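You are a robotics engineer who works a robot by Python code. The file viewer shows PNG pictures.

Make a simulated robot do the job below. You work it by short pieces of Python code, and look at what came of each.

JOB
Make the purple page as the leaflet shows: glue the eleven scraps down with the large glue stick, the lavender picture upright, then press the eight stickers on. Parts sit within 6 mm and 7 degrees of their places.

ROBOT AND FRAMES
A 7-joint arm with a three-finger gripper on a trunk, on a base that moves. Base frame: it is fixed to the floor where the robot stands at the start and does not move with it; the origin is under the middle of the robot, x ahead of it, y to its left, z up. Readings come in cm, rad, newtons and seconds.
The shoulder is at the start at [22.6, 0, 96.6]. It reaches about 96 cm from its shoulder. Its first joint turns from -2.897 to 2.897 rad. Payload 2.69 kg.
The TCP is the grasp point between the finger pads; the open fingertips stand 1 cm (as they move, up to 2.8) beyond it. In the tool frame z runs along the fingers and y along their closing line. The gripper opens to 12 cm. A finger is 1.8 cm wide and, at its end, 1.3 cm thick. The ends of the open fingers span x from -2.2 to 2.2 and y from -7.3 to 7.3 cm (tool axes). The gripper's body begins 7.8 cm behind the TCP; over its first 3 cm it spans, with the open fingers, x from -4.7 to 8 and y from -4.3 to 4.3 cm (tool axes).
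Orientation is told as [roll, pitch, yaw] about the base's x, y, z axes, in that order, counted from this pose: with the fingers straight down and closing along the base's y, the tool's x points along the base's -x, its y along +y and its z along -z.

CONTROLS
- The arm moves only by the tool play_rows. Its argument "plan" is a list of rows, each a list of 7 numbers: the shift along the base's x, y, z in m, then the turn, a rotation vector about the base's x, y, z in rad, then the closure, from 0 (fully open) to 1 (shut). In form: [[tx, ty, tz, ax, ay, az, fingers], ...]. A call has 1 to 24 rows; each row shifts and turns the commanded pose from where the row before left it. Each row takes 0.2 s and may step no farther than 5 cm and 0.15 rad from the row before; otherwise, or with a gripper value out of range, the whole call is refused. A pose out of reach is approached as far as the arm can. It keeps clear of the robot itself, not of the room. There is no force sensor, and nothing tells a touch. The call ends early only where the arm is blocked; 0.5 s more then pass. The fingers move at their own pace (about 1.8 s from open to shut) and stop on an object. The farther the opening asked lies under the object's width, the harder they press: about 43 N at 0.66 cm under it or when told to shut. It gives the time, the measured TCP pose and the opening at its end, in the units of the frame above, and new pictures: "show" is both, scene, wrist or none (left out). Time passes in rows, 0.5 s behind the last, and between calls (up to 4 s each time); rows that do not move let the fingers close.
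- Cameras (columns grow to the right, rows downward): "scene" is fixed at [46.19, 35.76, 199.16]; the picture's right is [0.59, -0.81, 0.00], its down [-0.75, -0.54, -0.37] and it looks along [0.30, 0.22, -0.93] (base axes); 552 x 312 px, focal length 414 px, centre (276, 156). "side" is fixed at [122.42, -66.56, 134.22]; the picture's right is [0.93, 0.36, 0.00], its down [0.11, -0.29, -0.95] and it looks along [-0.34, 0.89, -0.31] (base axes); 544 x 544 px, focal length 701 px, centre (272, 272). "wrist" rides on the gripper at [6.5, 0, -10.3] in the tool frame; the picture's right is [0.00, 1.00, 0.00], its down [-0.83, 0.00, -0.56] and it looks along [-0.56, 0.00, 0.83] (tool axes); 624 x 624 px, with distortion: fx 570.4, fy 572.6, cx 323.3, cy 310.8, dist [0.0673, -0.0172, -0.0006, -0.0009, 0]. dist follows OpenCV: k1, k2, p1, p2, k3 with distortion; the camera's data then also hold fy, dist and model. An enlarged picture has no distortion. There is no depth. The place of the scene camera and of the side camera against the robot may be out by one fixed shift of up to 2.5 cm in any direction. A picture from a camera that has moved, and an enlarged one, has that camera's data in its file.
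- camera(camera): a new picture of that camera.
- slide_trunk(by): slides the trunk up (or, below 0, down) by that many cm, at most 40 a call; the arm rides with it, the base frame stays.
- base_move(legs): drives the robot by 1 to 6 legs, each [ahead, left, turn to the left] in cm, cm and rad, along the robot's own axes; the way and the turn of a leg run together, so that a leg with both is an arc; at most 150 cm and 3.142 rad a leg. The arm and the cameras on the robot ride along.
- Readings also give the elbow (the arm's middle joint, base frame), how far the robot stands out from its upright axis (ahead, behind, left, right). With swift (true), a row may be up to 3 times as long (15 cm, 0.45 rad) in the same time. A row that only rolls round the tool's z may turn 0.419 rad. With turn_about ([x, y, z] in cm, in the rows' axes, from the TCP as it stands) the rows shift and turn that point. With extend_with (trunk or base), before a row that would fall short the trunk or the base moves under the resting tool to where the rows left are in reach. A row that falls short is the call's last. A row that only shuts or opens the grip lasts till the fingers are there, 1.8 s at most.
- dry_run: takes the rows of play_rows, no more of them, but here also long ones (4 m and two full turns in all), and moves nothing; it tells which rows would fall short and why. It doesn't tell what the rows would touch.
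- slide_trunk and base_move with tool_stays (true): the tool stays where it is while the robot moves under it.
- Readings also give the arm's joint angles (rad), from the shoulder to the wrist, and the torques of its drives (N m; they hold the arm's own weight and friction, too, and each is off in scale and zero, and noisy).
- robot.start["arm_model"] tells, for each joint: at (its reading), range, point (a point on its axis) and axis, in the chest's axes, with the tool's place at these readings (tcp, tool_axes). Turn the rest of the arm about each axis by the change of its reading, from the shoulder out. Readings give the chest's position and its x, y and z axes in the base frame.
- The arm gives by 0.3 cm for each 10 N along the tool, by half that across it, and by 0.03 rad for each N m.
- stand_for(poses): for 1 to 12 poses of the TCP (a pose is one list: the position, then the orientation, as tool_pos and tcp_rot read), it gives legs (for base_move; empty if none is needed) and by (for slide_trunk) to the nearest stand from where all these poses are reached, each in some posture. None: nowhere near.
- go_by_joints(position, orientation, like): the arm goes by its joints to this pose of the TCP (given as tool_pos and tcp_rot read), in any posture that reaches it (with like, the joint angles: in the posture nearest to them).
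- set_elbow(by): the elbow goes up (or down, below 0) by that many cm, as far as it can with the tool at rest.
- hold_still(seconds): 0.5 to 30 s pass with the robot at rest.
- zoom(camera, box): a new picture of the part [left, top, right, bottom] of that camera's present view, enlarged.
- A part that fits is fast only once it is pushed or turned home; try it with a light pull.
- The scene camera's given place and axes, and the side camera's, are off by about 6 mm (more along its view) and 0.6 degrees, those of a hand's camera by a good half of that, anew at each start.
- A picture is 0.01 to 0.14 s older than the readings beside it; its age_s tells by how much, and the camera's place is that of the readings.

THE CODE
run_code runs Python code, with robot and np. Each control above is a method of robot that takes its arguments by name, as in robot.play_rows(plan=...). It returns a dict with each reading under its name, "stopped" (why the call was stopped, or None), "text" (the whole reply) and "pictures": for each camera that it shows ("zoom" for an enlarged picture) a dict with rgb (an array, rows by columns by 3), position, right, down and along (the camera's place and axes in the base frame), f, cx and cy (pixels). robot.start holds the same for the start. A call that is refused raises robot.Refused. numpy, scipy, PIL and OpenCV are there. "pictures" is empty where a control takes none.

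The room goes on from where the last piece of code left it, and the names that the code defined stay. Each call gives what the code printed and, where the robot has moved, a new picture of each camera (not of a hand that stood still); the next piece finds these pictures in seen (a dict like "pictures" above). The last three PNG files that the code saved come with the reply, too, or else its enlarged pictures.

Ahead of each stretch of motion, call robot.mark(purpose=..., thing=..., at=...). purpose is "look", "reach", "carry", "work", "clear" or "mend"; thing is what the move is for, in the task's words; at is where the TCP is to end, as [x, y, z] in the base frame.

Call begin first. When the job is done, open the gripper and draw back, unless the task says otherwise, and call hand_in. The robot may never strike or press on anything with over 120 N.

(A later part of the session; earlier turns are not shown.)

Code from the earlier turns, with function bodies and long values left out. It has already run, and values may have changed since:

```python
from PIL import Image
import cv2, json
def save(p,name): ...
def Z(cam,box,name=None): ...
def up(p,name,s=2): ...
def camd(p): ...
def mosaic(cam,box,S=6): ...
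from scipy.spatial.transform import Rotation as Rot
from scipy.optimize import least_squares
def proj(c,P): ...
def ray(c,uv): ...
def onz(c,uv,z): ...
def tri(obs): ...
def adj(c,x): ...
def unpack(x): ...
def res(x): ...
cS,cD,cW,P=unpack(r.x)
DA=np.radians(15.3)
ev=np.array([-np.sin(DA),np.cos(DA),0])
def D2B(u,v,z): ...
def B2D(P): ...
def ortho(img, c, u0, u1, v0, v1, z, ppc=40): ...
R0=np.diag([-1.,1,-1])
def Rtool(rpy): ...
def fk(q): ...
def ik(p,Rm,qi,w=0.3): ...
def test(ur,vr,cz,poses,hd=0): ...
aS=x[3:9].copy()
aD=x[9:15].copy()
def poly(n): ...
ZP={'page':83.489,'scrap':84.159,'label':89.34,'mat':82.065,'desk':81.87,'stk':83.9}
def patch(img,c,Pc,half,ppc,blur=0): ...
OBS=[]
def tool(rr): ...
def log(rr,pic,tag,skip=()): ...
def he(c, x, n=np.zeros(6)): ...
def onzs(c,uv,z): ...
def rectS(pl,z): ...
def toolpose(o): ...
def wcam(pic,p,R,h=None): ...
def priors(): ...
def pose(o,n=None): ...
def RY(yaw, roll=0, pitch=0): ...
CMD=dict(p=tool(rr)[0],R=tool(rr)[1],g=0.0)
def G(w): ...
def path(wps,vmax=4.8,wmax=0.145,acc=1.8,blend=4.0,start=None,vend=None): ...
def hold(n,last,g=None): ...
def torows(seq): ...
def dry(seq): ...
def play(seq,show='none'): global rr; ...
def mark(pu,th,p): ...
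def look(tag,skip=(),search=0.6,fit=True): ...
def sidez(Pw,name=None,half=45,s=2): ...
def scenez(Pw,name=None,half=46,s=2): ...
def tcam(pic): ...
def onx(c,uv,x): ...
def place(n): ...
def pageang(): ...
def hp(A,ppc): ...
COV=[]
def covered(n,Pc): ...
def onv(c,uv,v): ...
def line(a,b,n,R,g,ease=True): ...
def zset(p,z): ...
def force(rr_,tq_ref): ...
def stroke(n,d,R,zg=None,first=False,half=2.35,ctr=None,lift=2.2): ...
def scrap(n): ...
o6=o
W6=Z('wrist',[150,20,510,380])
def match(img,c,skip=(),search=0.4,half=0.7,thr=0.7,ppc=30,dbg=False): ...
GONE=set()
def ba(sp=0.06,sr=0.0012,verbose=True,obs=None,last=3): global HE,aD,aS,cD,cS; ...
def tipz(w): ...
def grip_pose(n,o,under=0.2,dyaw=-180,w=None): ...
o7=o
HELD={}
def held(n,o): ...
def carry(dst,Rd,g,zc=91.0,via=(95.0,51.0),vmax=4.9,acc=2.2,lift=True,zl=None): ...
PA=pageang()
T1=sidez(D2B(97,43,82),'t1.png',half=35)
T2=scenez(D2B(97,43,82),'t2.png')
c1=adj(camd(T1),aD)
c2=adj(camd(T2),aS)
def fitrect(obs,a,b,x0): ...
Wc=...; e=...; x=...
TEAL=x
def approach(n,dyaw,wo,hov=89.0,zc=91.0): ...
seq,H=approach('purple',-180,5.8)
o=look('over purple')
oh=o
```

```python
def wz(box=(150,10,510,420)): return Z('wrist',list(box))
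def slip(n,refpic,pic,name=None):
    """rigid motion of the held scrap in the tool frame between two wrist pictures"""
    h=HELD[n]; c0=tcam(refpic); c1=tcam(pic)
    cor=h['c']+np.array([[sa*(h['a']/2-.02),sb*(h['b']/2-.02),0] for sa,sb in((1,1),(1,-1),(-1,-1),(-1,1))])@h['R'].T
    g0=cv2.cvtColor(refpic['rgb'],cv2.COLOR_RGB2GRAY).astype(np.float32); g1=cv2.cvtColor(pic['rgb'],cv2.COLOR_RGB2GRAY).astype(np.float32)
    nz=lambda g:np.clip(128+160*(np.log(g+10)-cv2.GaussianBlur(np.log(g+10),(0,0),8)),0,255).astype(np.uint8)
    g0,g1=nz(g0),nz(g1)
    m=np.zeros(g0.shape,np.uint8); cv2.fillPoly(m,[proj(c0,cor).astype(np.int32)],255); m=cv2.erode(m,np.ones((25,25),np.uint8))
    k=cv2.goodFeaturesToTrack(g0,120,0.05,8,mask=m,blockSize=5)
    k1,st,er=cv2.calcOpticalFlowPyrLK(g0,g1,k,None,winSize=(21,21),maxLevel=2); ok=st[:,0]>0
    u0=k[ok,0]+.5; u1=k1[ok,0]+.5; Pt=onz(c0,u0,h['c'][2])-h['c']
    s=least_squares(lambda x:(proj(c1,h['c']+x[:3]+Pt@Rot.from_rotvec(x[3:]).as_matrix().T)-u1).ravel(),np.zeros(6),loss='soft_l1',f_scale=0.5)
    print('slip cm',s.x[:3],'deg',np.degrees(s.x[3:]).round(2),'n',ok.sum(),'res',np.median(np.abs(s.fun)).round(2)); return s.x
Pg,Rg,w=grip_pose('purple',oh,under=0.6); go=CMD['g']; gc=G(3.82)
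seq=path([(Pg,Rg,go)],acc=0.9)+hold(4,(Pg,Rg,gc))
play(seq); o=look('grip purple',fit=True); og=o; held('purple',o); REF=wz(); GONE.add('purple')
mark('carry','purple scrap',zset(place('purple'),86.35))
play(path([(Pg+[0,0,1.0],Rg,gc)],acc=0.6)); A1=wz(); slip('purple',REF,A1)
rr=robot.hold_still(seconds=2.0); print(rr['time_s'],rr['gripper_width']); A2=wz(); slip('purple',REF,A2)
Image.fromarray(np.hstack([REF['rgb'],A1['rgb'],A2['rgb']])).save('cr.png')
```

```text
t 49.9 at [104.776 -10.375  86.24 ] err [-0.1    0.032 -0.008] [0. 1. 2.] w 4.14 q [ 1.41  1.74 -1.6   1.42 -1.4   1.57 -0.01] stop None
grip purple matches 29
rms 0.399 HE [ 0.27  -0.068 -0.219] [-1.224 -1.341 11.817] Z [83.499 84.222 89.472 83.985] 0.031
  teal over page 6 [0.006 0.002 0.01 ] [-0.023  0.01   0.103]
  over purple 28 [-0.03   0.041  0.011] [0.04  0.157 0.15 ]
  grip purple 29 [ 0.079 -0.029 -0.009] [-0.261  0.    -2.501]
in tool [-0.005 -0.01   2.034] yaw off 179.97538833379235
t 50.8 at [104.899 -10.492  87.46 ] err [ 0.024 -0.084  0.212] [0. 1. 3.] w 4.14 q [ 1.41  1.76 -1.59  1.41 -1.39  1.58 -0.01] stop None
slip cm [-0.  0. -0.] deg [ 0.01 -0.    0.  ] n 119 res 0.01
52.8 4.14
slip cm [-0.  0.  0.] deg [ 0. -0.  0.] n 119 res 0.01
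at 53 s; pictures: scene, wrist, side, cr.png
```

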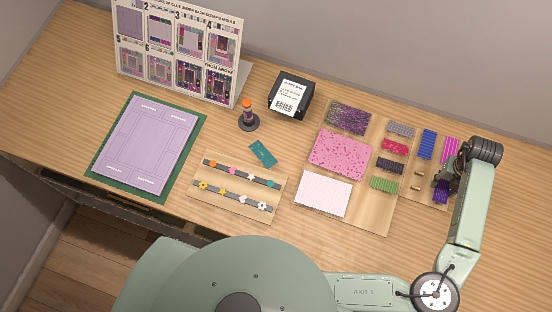

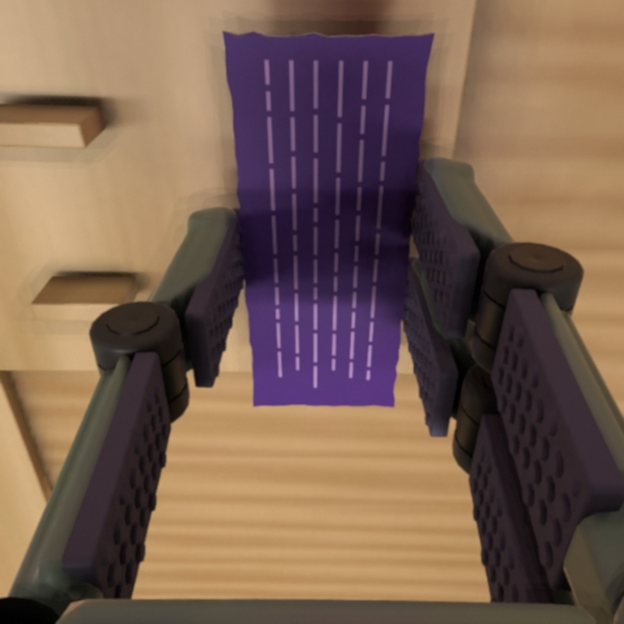

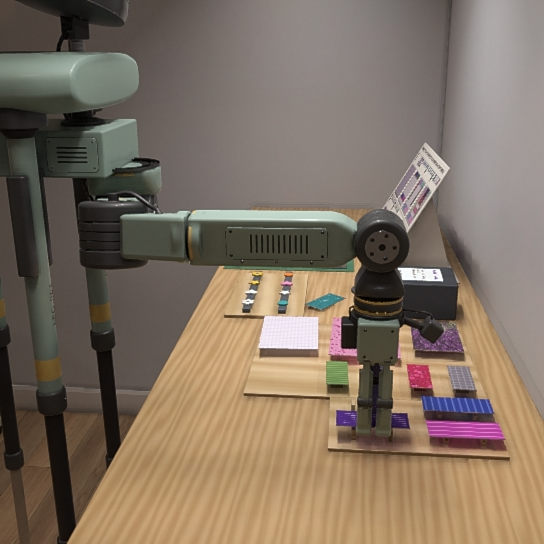

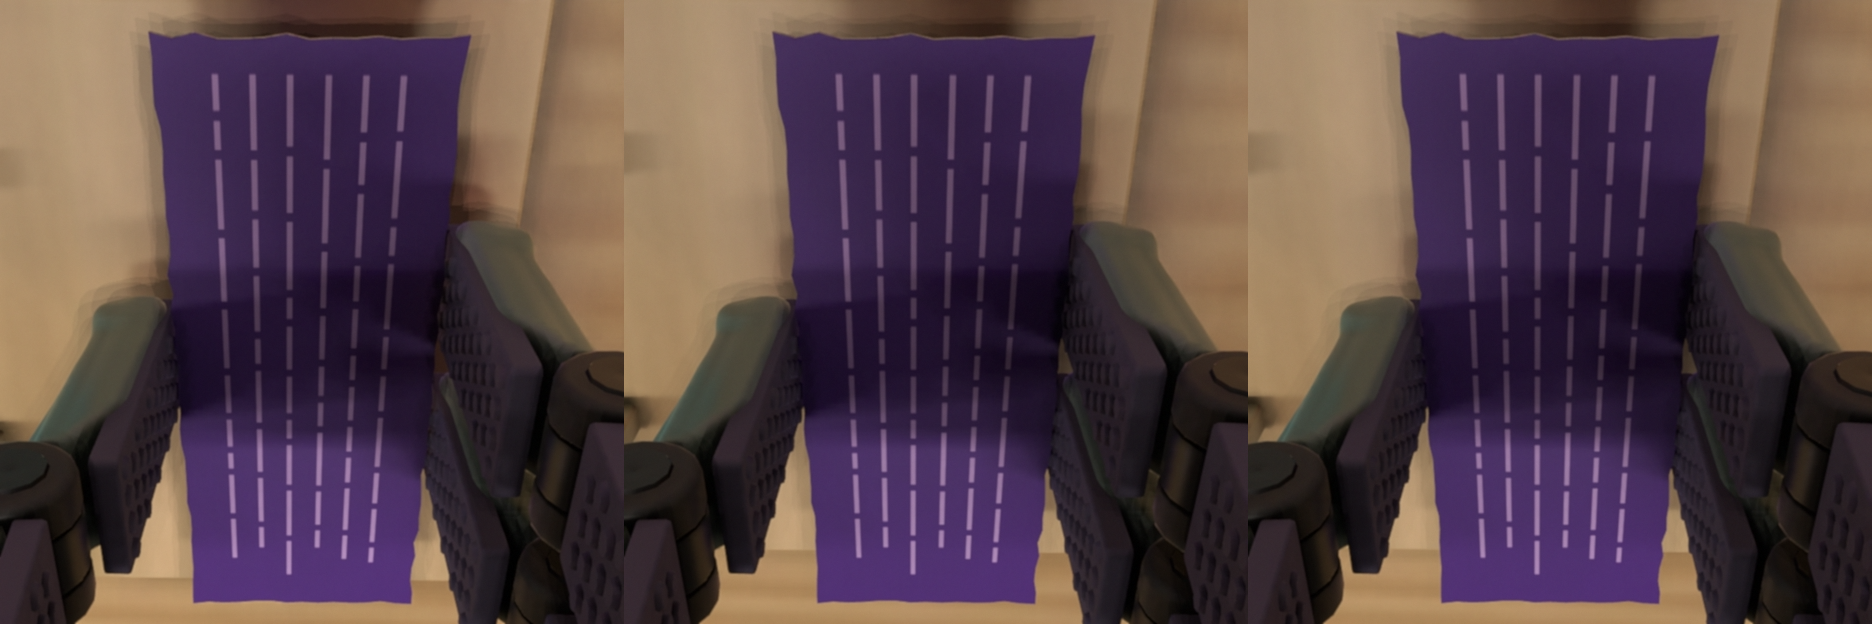

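```python
PA=pageang(); H=zset(place('purple'),88.0)
seq=carry(H,RY(-90+PA),CMD['g'],zc=90.0,zl=89.0,via=(97.5,51),vmax=4.6,acc=1.6); dry(seq)
play(seq)
o=look('purple over page'); op=o; print(B2D(pose(o)[0]-CMD['p']))
A3=wz(); slip('purple',REF,A3)
```

```text
24 rows: every row is in reach
t 58.0 at [98.671 83.047 88.04 ] err [ 0.011 -0.017  0.04 ] [-2. -4.  2.] w 4.14 q [-0.52  1.76 -1.68  0.9  -1.36  1.61 -0.17] stop None
purple over page matches 10
rms 0.397 HE [ 0.264 -0.072 -0.22 ] [-1.414 -1.363 11.777] Z [83.505 84.229 89.478 83.992] 0.03
  over purple 28 [-0.031  0.04   0.014] [0.032 0.169 0.115]
  grip purple 29 [ 0.078 -0.03  -0.006] [-0.268  0.014 -2.537]
  purple over page 10 [-0.033  0.003 -0.031] [0.524 0.188 0.56 ]
[-0.058 -0.037 -0.033]
slip cm [ 0.005 -0.    -0.003] deg [-0.01  0.01 -0.01] n 119 res 0.02
at 58 s; pictures: scene, wrist, side, 152_zoom.png
```

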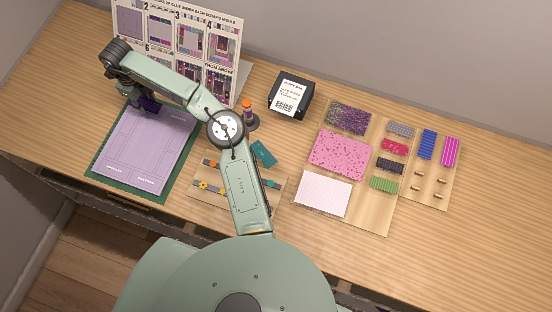

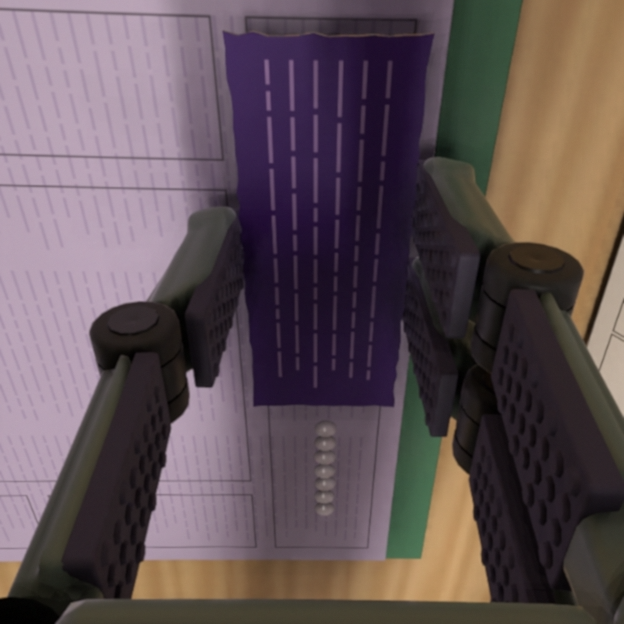

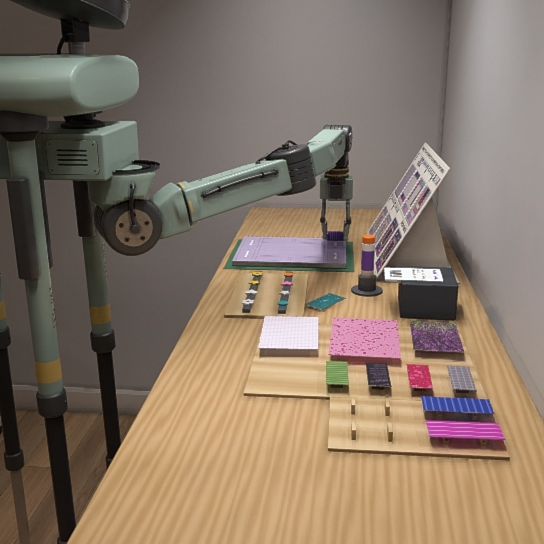

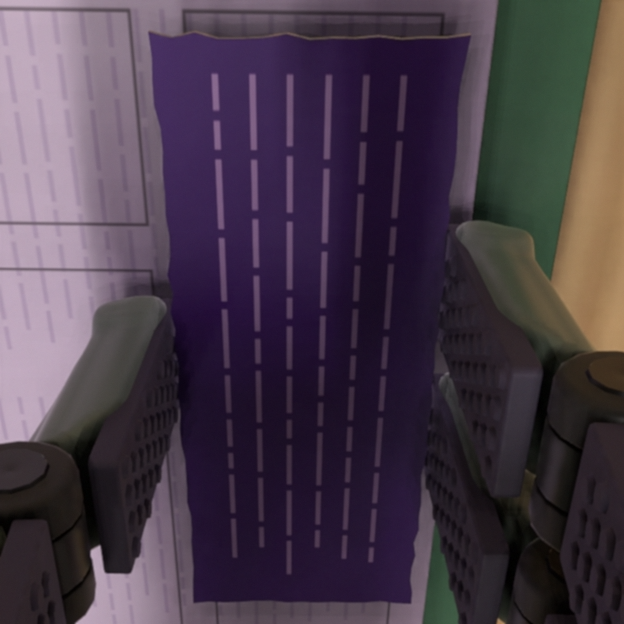

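```python
def place_pose(n,o,tgt,ztip,w,ang=None):
    h=HELD[n]; p,R=pose(o); off=p-o['cmd'][0]; dR=R@o['cmd'][1].T
    ang=pageang() if ang is None else ang
    Rd=RY(90+ang)@h['R'].T
    yaw=np.degrees(Rot.from_matrix(Rd@R0.T).as_euler('xyz')[2]-DA); Rd=RY(yaw)
    Pd=zset(tgt-Rd@h['c'],ztip+tipz(w))
    return Pd-off,dR.T@Rd
def overlay(pic,c,n,name,z=None,ctr=None,dims=None,m=1.5,ppc=60):
    ctr=B2D(place(n)) if ctr is None else ctr; a,b=dims or DIM[n]; z=ZP['page']+0.12 if z is None else z
    u0,u1,v0,v1=ctr[0]-a/2-m,ctr[0]+a/2+m,ctr[1]-b/2-m,ctr[1]+b/2+m
    im=ortho(pic['rgb'],c,u0,u1,v0,v1,z,ppc).copy(); t=np.radians(pageang()); Rm=np.array([[np.cos(t),-np.sin(t)],[np.sin(t),np.cos(t)]])
    q=np.array([[a/2,b/2],[a/2,-b/2],[-a/2,-b/2],[-a/2,b/2]])@Rm.T+ctr[:2]
    cv2.polylines(im,[np.round(np.stack([(v1-q[:,1])*ppc-.5,(u1-q[:,0])*ppc-.5],1)).astype(np.int32)],True,(0,255,0),1)
    if name: Image.fromarray(im).save(name)
    return im
DIM={'purple':(4.12,9.95),'teal':(4.12,9.95),'blue':(4.12,9.95),'magenta':(4.12,9.95),'red':(8.12,3.53),'green':(8.12,3.53),'grey':(8.12,3.53),'black':(8.12,3.53),'pink':(16.87,12.08),'white':(14.94,10.33),'lav':(13.08,8.45)}
Pp,Rp=place_pose('purple',op,place('purple'),ZP['page']+0.06,4.14); print(B2D(Pp))
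seq=path([(Pp,Rp,gc)],acc=0.6)+hold(1,(Pp,Rp,gc))+hold(2,(Pp,Rp,G(5.0)))
play(seq)
COV.append((B2D(place('purple')),2.06,4.98))
o=look('purple laid',fit=True); print(B2D(pose(o)[0]))
overlay(o['pic'],o['c'],'purple','ov.png')
F9=sidez(CMD['p']-[0,0,2],'f9.png',half=30)
```

```text
[98.733 83.102 86.396]
t 59.7 at [98.689 83.    86.49 ] err [-0.044 -0.101  0.094] [2. 3. 1.] w 5.0 q [-0.51  1.74 -1.68  0.92 -1.36  1.59 -0.17] stop None
purple laid matches 13
rms 0.396 HE [ 0.262 -0.073 -0.222] [-1.575 -1.409 11.88 ] Z [83.512 84.235 89.485 83.998] 0.029
  grip purple 29 [ 0.077 -0.029 -0.003] [-0.279  0.03  -2.573]
  purple over page 10 [-0.032 -0.    -0.025] [0.427 0.15  0.441]
  purple laid 13 [ 0.003  0.01  -0.048] [0.681 0.369 0.913]
[98.732 83.021 86.415]
at 60 s; pictures: scene, wrist, side, ov.png, f9.png
```

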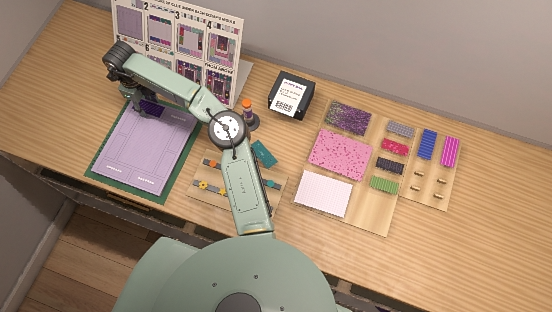

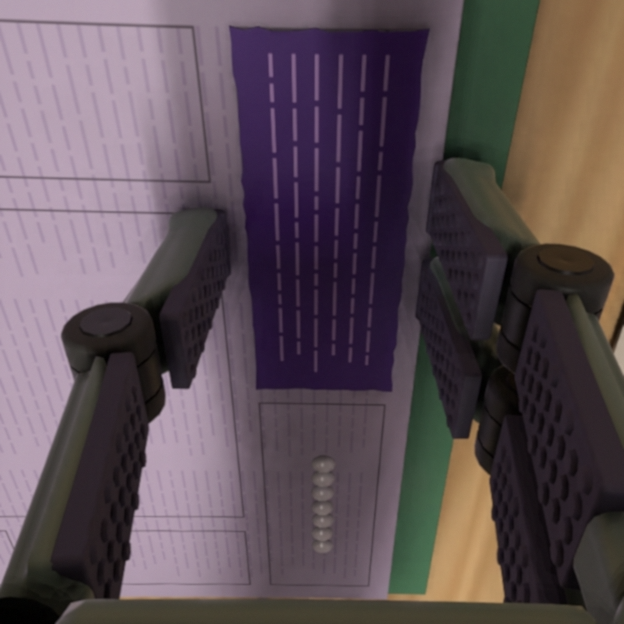

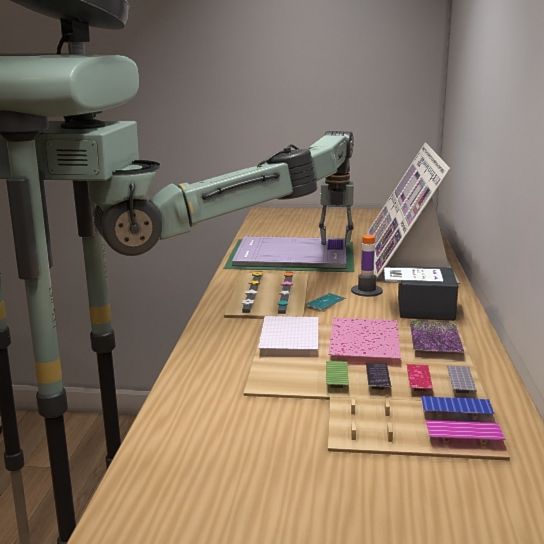

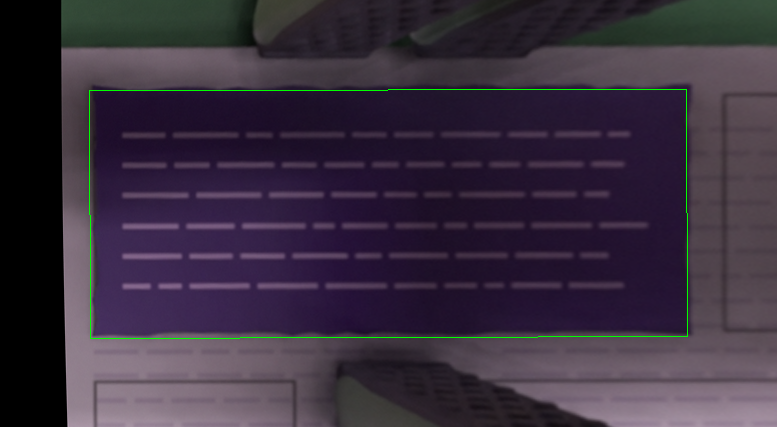

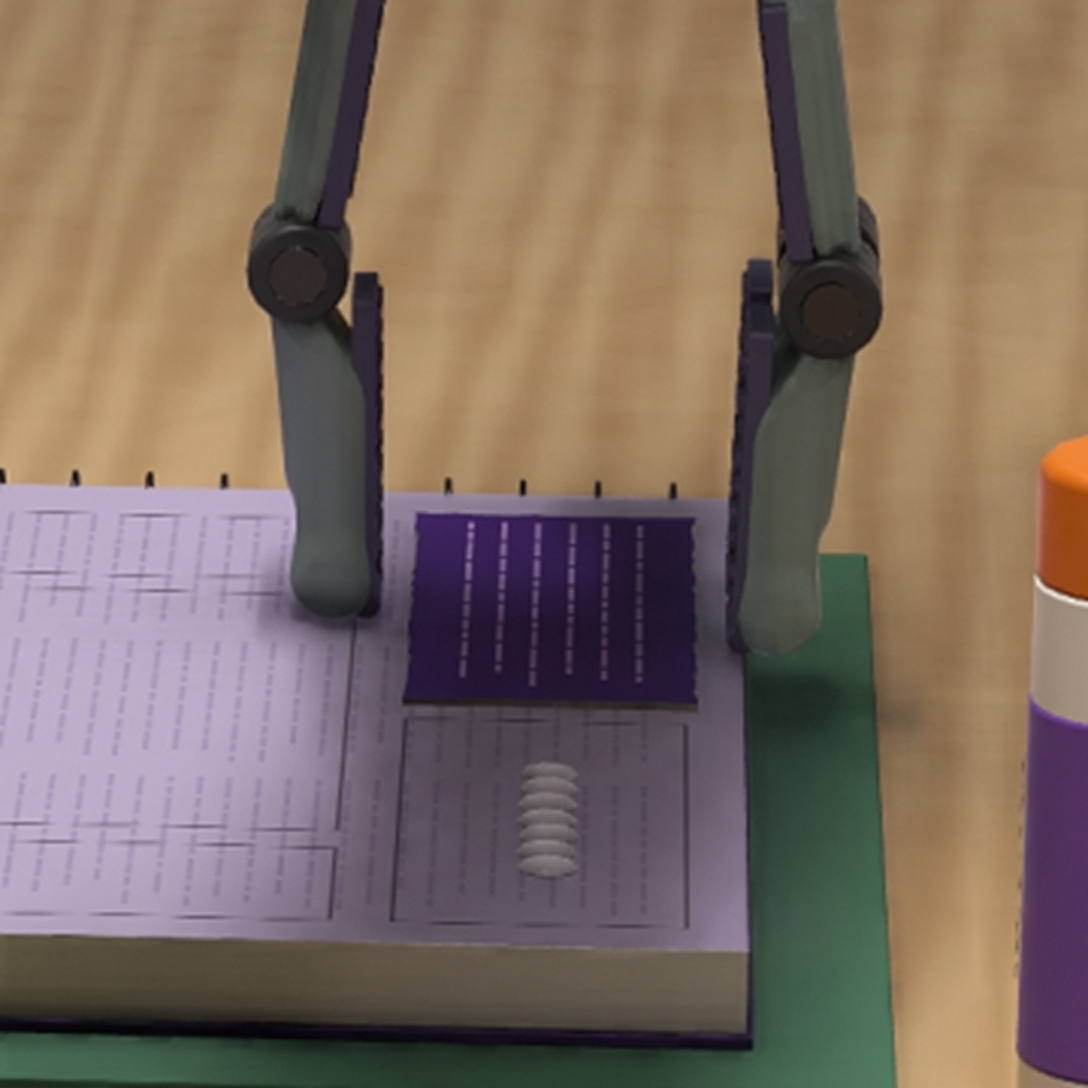

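```python
def press_rows(Pp,Rp,ztop,w=0.6,depth=0.45,w0=5.0,nh=3,zoff=0.0):
    """from the release pose: rise, close the fingers, press the middle"""
    up_=zset(Pp,Pp[2]+0.9); zc=ztop+tipz(w)+zoff; g=G(w)
    ncl=max(1,int(np.ceil((w0-w)/1.33))-1)
    seq=[(zset(Pp,Pp[2]+0.55),Rp,G(w0))]+[(up_,Rp,g)]*ncl+[(zset(Pp,zc+0.5),Rp,g),(zset(Pp,zc-depth*0.3),Rp,g)]+[(zset(Pp,zc-depth),Rp,g)]*nh
    return seq
seq=press_rows(Pp,Rp,ZP['page']+0.12); tq0=np.array(rr['joint torques'])
mark('work','press the purple scrap down',seq[-1][0]); play(seq); print(np.array(rr['joint torques'])-tq0)
o=look('purple press',fit=True); print(B2D(pose(o)[0]), 'tipz',pose(o)[0][2]-ZP['page']-0.12,tipz(0.6),'defl',pose(o)[0][2]-CMD['p'][2])
J,d=force(rr,tq0); print(J[:,2])
F10=sidez(CMD['p']-[0,0,2],'f10.png',half=30)
```

```text
t 61.6 at [98.756 83.169 86.47 ] err [0.023 0.067 0.847] [ 3. -1.  3.] w 0.66 q [-0.51  1.74 -1.68  0.92 -1.37  1.58 -0.17] stop None
[-0.37 -7.51 -3.71  0.81  0.18  0.17 -0.02]
purple press matches 10
rms 0.399 HE [ 0.256 -0.072 -0.224] [-1.749 -1.43  11.827] Z [83.519 84.242 89.492 84.005] 0.029
  purple over page 10 [-0.038  0.006 -0.017] [0.366 0.146 0.417]
  purple laid 13 [-0.004  0.016 -0.041] [0.604 0.364 0.899]
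  purple press 10 [ 0.027 -0.047 -0.093] [ 0.671  0.049 -0.113]
[98.725 83.023 86.348] tipz 2.70894262838505 2.4411636471902174 defl 0.7244605475862187
[ 0.     0.604  0.295 -0.072  0.001 -0.001 -0.   ]
at 62 s; pictures: scene, wrist, side, f10.png
```

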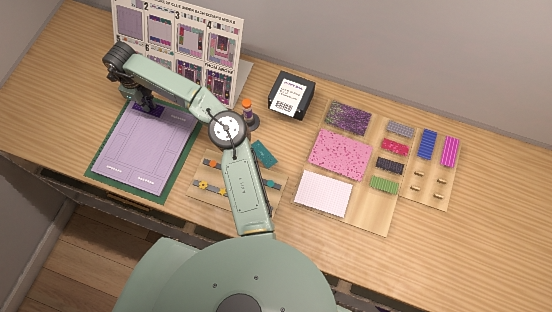

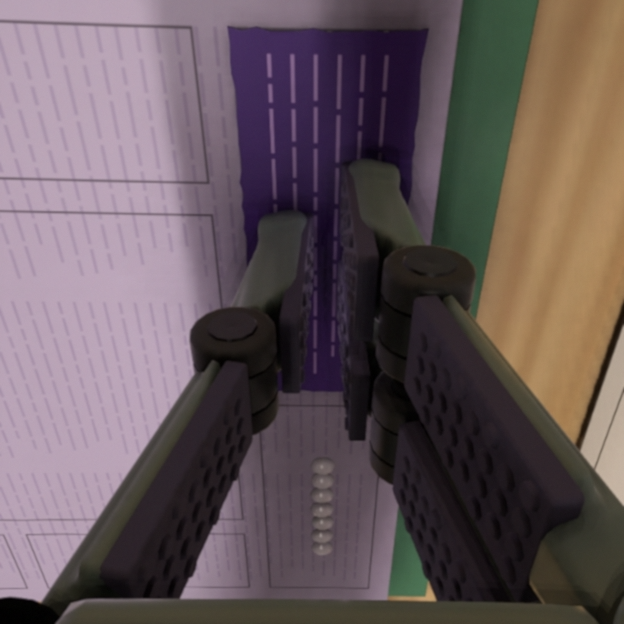

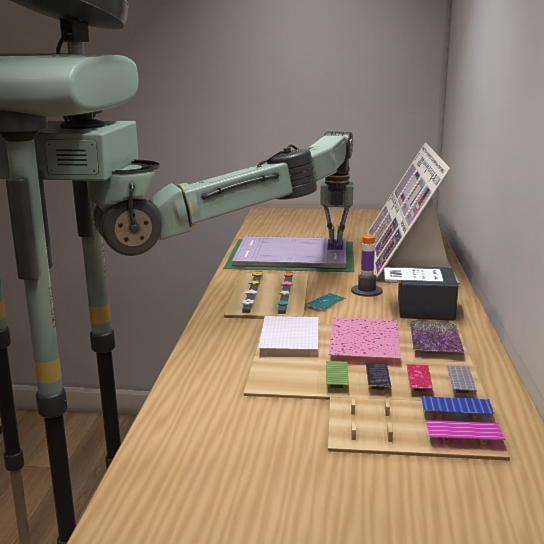

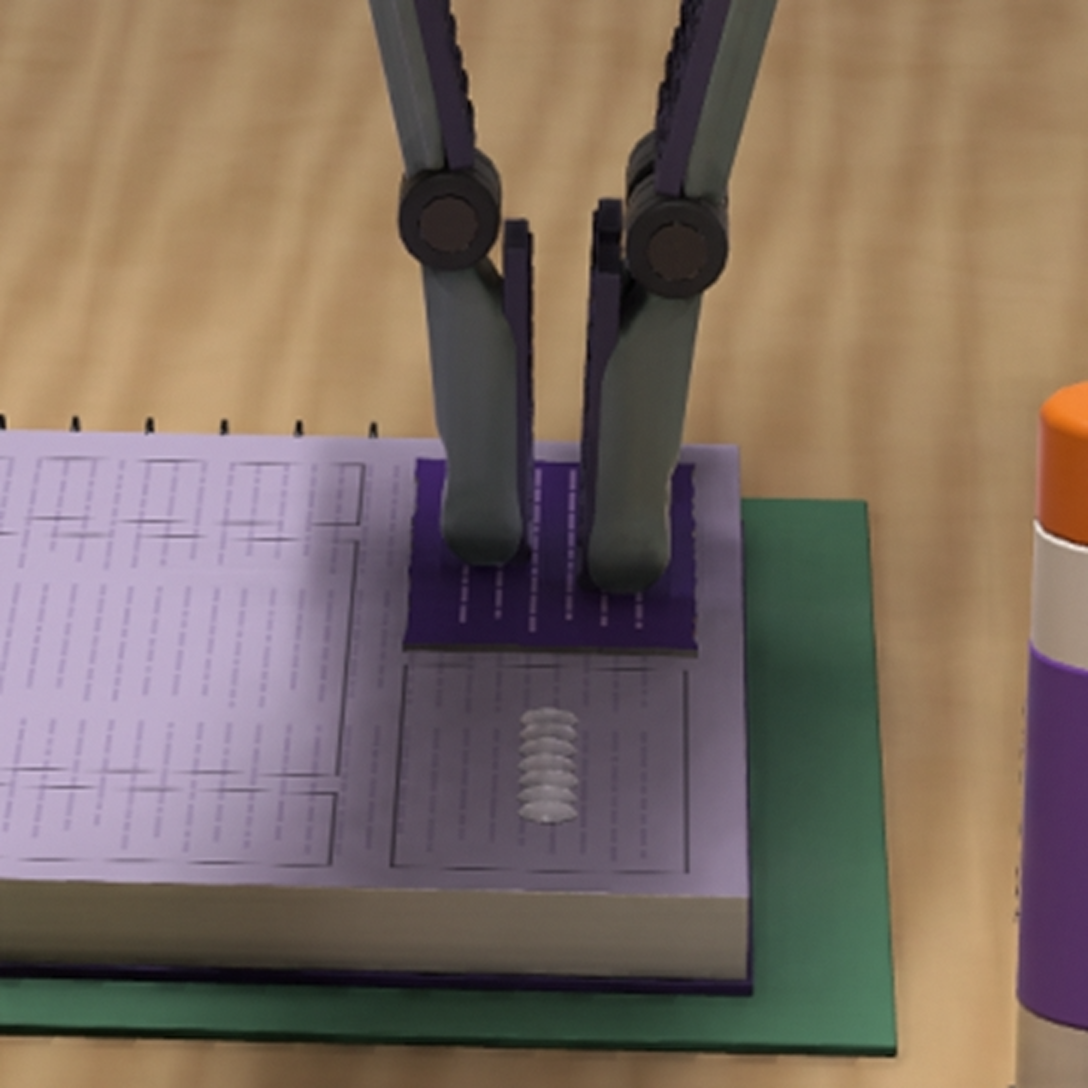

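```python
def tipz(w): return float(np.interp(w,[0,0.6,1.5,2.75,3.6,4.2,5,5.7,6.5,8,8.6,10,10.4,12],[2.55,2.62,2.72,2.79,2.8,2.8,2.77,2.72,2.64,2.36,2.21,1.8,1.66,1.0]))
P1=CMD['p'].copy(); g=CMD['g']; B0=wz()
zt=pose(o)[0][2]
seq=[(P1,Rp,g),(zset(P1,zt-0.25),Rp,g),(zset(P1,zt-0.25)-0.15*ev,Rp,g),(zset(P1,zt-0.25)-0.32*ev,Rp,g)]
mark('work','try the purple scrap with a light pull',seq[-1][0]); play(seq); print(np.array(rr['joint torques'])-tq0)
o=look('purple drag',fit=True); print(B2D(pose(o)[0]))
F11=sidez(CMD['p']-[0,0,2],None,half=30)
a=overlay(OBS[-2]['pic'],OBS[-2]['c'],'purple',None); b=overlay(o['pic'],o['c'],'purple',None); Image.fromarray(np.vstack([a,b])).save('ov.png')
```

```text
t 62.7 at [98.69  82.927 86.42 ] err [-0.043  0.146  0.322] [ 3. -0.  4.] w 0.66 q [-0.5   1.74 -1.68  0.93 -1.36  1.58 -0.16] stop None
[ 0.88 -4.23 -1.97  0.51  0.12  0.72  0.05]
purple drag matches 9
rms 0.402 HE [ 0.256 -0.073 -0.225] [-1.838 -1.383 11.884] Z [83.524 84.246 89.496 84.009] 0.028
  purple laid 13 [-0.004  0.008 -0.04 ] [0.592 0.354 0.863]
  purple press 10 [ 0.027 -0.056 -0.092] [ 0.658  0.042 -0.148]
  purple drag 9 [-0.004  0.055  0.003] [0.168 0.229 0.406]
[98.703 82.966 86.355]
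at 63 s; pictures: scene, wrist, side, ov.png
```

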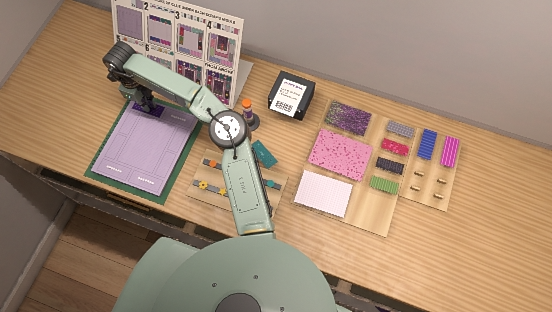

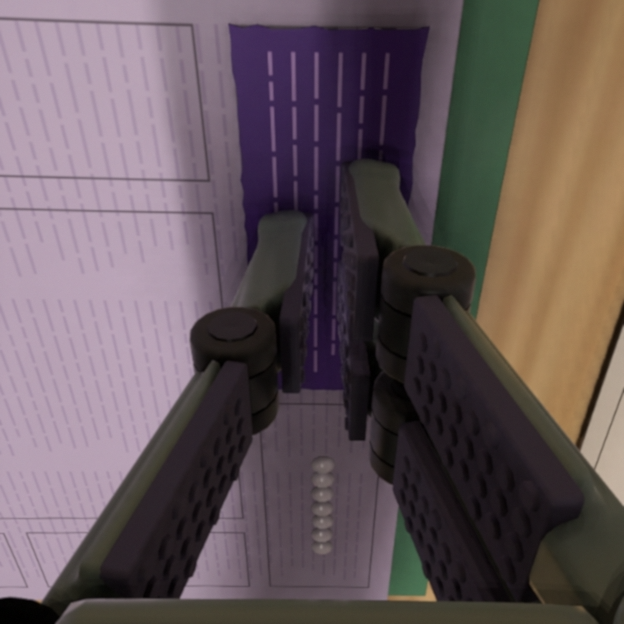

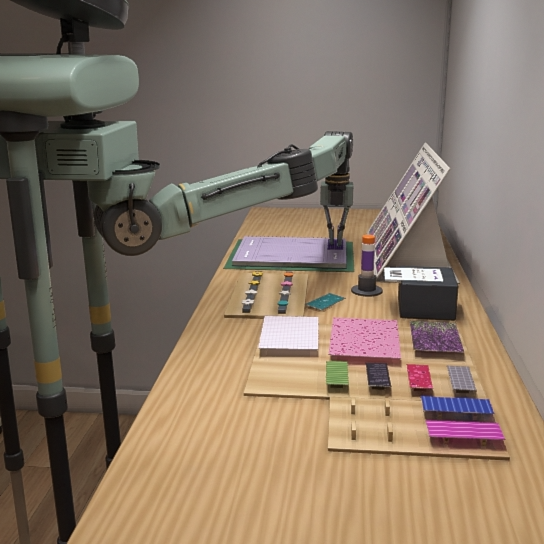

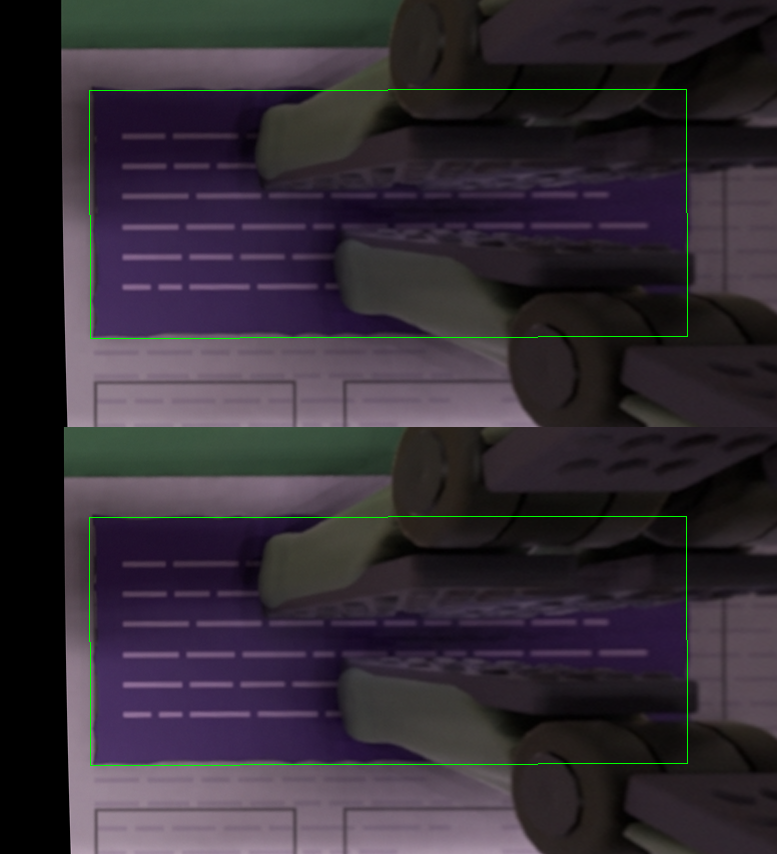

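```python
Rt=Rot.from_euler('xyz',TEAL[3:]).as_matrix(); e=Rt[:,0]; ta=np.degrees(np.arctan2(e[1],e[0])-DA); print(ta)
Gt=TEAL[:3]-1.28*e; H=zset(Gt,87.3); Rh=RY(-180+ta); go=G(4.8)
p0=CMD['p']
seq=path([(zset(p0,89.0),CMD['R'],G(0.6)),(D2B(96.3,52,89.8),RY(-112),go),(zset(H,89.3),Rh,go),(H,Rh,go)],blend=4,acc=1.6); dry(seq)
mark('mend','teal scrap',zset(H,84.7)); play(seq)
o=look('over fallen teal',fit=True); ot=o; print(B2D(pose(o)[0]-CMD['p']))
TW=Z('wrist',[130,0,530,400]); up(TW,'tw.png')
TS=sidez(D2B(97,43,83.5),'ts.png',half=35)
```

```text
59.690015235232956
13 rows: every row is in reach
t 65.7 at [96.631 41.71  87.31 ] err [ 0.115 -0.172  0.01 ] [-3. -1.  5.] w 4.74 q [ 0.74  1.85 -1.49  2.17 -1.3   1.48  0.37] stop None
over fallen teal matches 0
rms 0.402 HE [ 0.256 -0.075 -0.225] [-1.856 -1.353 11.876] Z [83.526 84.248 89.498 84.011] 0.028
  purple laid 13 [-0.004  0.009 -0.04 ] [0.594 0.354 0.865]
  purple press 10 [ 0.026 -0.055 -0.092] [ 0.658  0.042 -0.147]
  purple drag 9 [-0.004  0.056  0.003] [0.17  0.229 0.408]
[ 0.061 -0.115 -0.014]
at 66 s; pictures: scene, wrist, side, tw.png, ts.png
```

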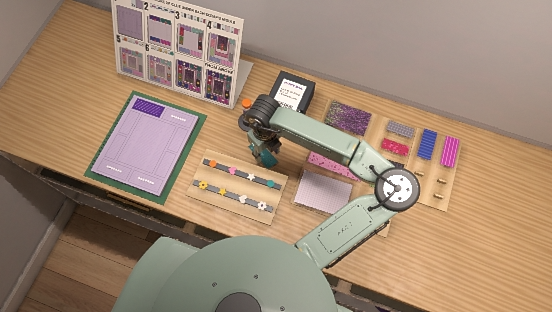

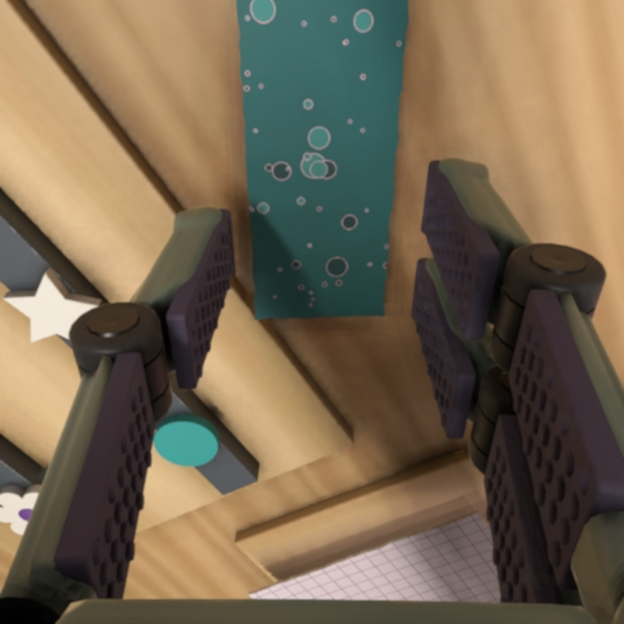

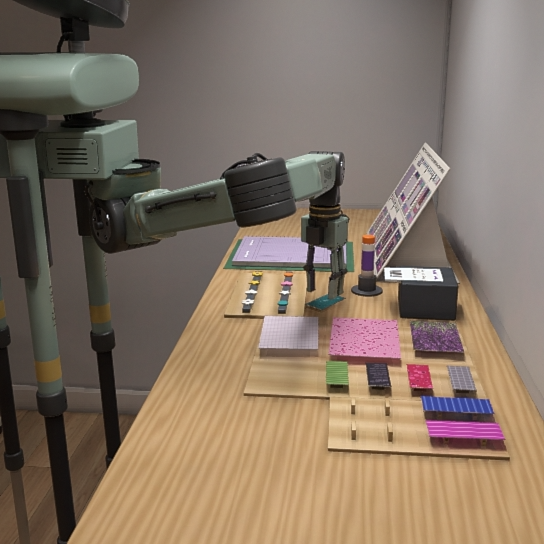

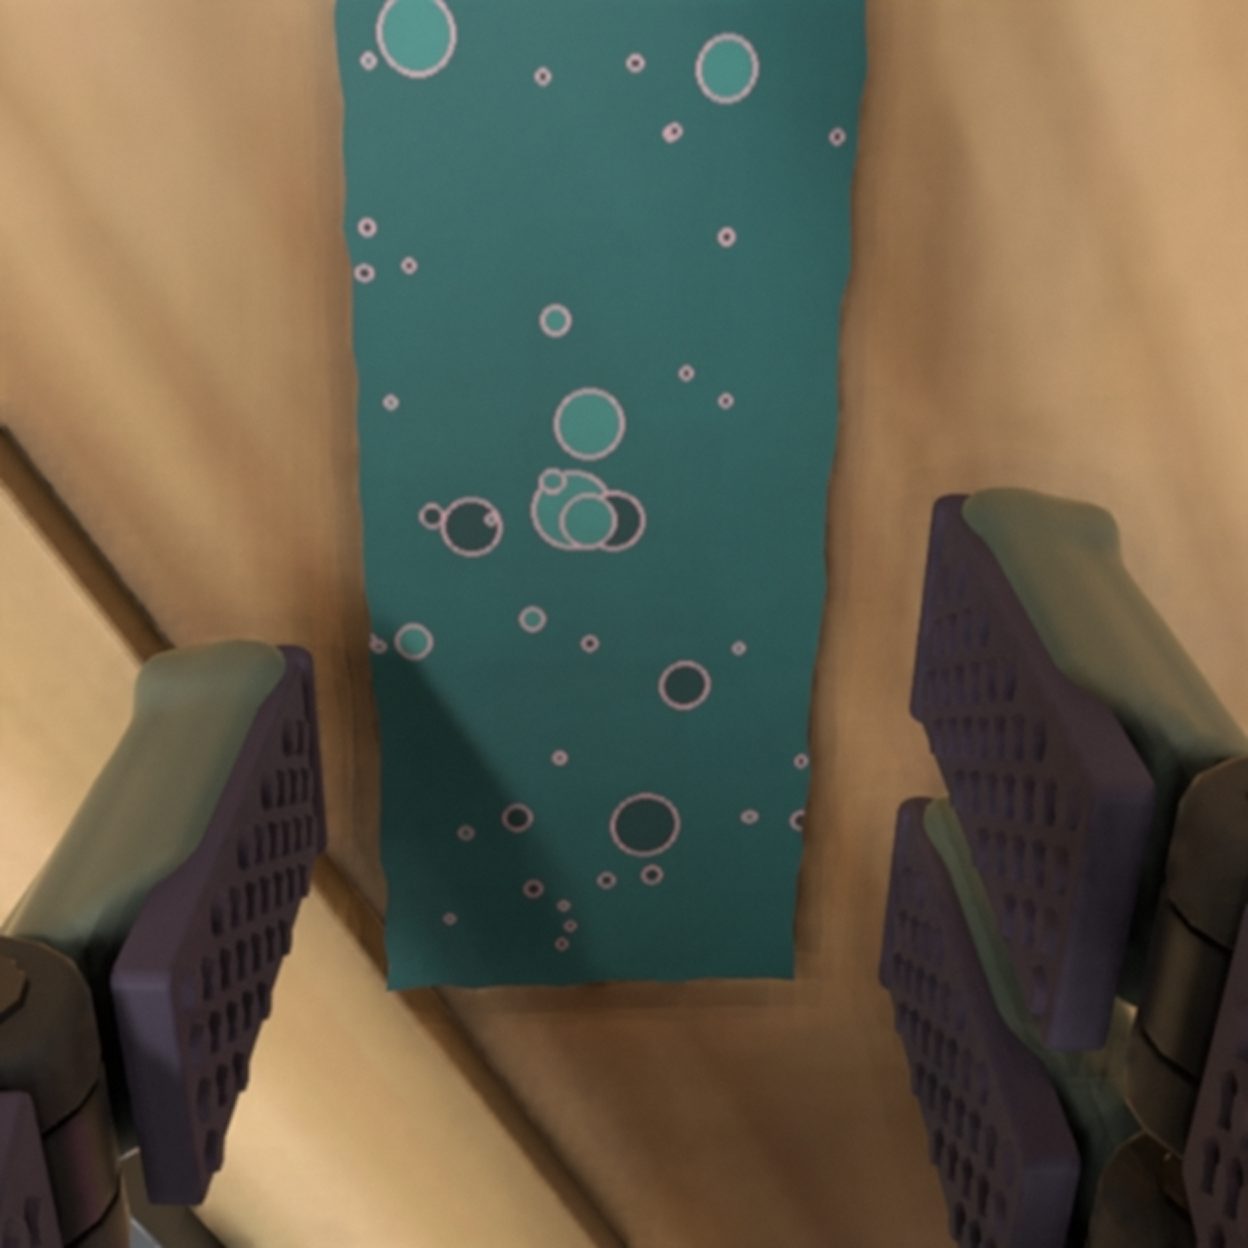

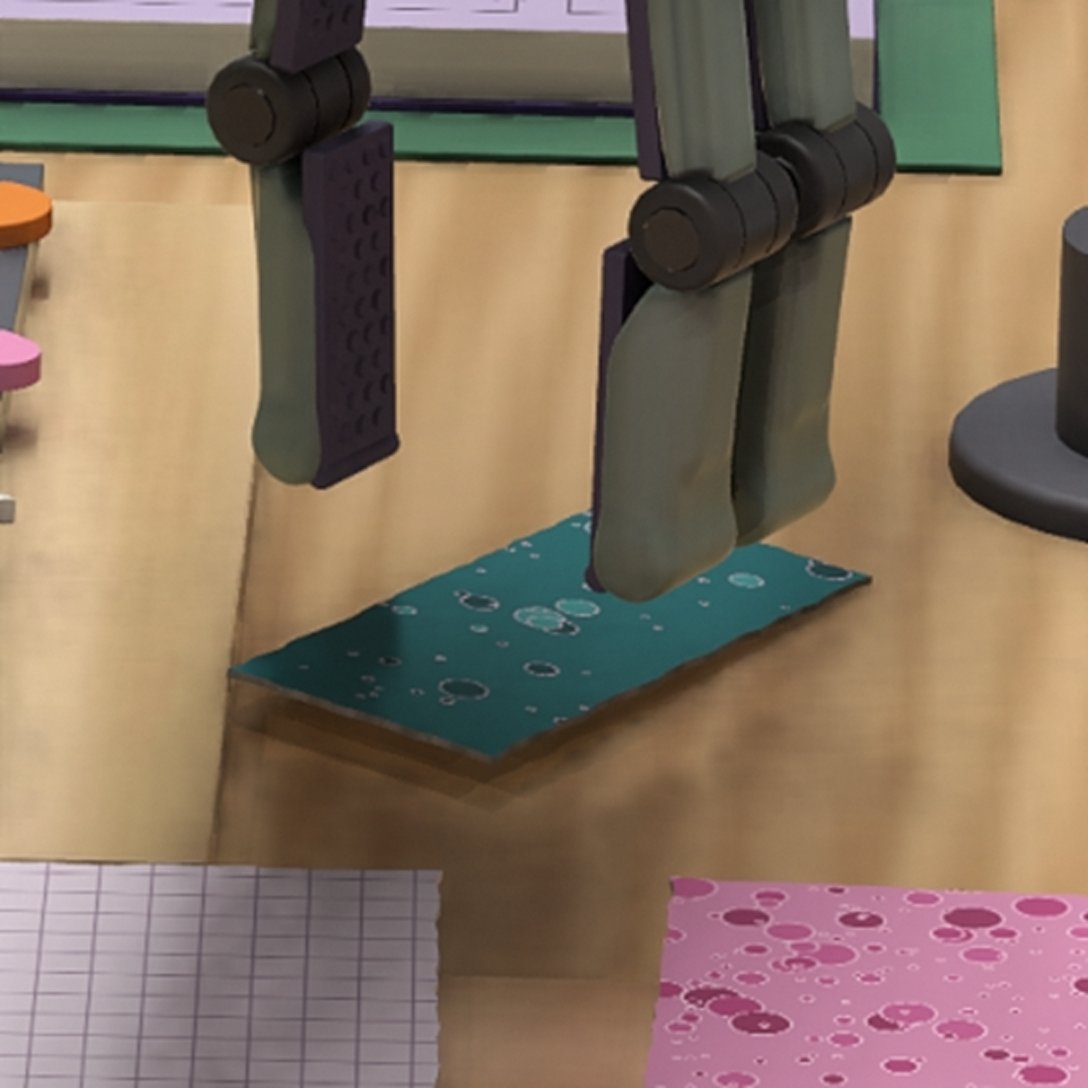

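```python
pairs=[((409,157),(416,33),(606,436)),((732,195),(727,68),(746,487)),((540,201),(542,76),None),((636,189),(635,63),None),((849,264),(837,136),None),((358,346),(367,227),None),((731,362),(726,236),None),((552,441),(555,320),None),((587,544),(589,423),(578,514)),((465,641),(471,526),(480,509)),((405,752),(413,641),(404,516)),((686,804),(685,685),(541,576)),((644,941),(645,825),(464,596)),((512,928),(517,818),(390,568)),((442,1024),(449,918),None),((557,1054),(562,944),None),((754,937),(749,817),None),((382,518),(390,402),None)]
c6=wcam(W6,*pose(o6)); cc,a,b,ang=scrap('teal'); Rr=Rot.from_euler('z',DA+np.radians(ang)).as_matrix()
TL=(onz(c6,np.array([p[0] for p in pairs])/2,ZP['scrap'])-cc)@Rr
c1=adj(camd(T1),aD); c2=adj(camd(T2),aS); iS=[i for i,p in enumerate(pairs) if p[2]]
def f(x):
    Wp=lambda L:x[:3]+L@Rot.from_euler('xyz',x[3:6]).as_matrix().T
    cw=wcam(TW,*pose(ot,x[6:]))
    return np.concatenate([(proj(cw,Wp(TL))-np.array([p[1] for p in pairs])/2).ravel()/0.5,(proj(c1,Wp(TL[iS]))-np.array([pairs[i][2] for i in iS])/2).ravel()/0.7,(proj(c2,Wp(TL[:2]))-np.array([(432,243),(511,197)])/2).ravel()/0.7,x[6:9]/0.06,x[9:]/0.0012])
s=least_squares(f,np.r_[TEAL,np.zeros(6)]); x=s.x; print(B2D(x[:3]),np.degrees(x[3:6]),x[6:],np.sqrt(np.mean(s.fun**2))); TEAL=x[:6]; ot['n']=x[6:]
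Rt=Rot.from_euler('xyz',TEAL[3:]).as_matrix(); cor=np.array([[a/2,b/2,0],[a/2,-b/2,0],[-a/2,-b/2,0],[-a/2,b/2,0]]); print(B2D(TEAL[:3]+cor@Rt.T))
cw=wcam(TW,*pose(ot)); 
for z in (82.5,82.6,82.7): print('board top edge',z,B2D(onz(cw,np.array([(0,478),(400,993),(590,1245)])/2,z))[:,0])
for z in (81.9,82.0): print('board foot',z,B2D(onz(cw,np.array([(5,428),(440,990),(630,1240)])/2,z))[:,0])
print(B2D(pose(ot)[0]),(TEAL[:3]-pose(ot)[0])@pose(ot)[1])
```

```text
[97.141 43.003 82.451] [ 4.568  2.698 75.295] [ 0.007  0.009  0.052  0.    -0.     0.   ] 0.3718628721237629
[[ 97.852  48.337  82.381]
 [101.398  46.271  82.053]
 [ 96.431  37.669  82.521]
 [ 92.884  39.735  82.849]]
board top edge 82.5 [92.722 92.783 92.765]
board top edge 82.6 [92.769 92.83  92.812]
board top edge 82.7 [92.816 92.876 92.858]
board foot 81.9 [92.778 92.903 92.942]
board foot 82.0 [92.822 92.947 92.985]
[96.587 41.774 87.337] [ 1.353 -0.144  4.883]
at 66 s; pictures: none, as the robot has not moved
```

```python
e=Rt[:,0].copy(); e[2]=0; e/=np.linalg.norm(e); ta=np.degrees(np.arctan2(e[1],e[0])-DA)
p,R=pose(ot); off=p-ot['cmd'][0]; dR=R@ot['cmd'][1].T; Rw=RY(-180+ta)
Pg=zset(TEAL[:3]-1.02*e-0.06*Rw[:,1],84.68)-off; Rg=dR.T@Rw; go=CMD['g']; gc=G(3.98)
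seq=[(zset(Pg,z),Rg,go) for z in (86.7,85.8,85.15,Pg[2]+0.1,Pg[2],Pg[2])]+hold(3,(Pg,Rg,gc))
tq0=np.array(rr['joint torques']); play(seq); print(np.array(rr['joint torques'])-tq0,force(rr,tq0)[0][:,2])
o=look('grip fallen teal',fit=False); og=o; REF=Z('wrist',[130,0,530,400]); up(REF,'tw.png')
TS=sidez(D2B(97,43,83.5),'ts.png',half=25)
```

```text
t 67.9 at [96.51  42.292 84.83 ] err [0.002 0.035 0.187] [-1. -1.  2.] w 4.15 q [ 0.73  1.82 -1.55  2.18 -1.35  1.44  0.39] stop None
[-0.34 -0.65 -1.36 -0.03 -0.26  0.   -0.05] [ 0.     0.174  0.34  -0.082 -0.    -0.001 -0.   ]
grip fallen teal matches 0
at 68 s; pictures: scene, wrist, side, tw.png, ts.png
```

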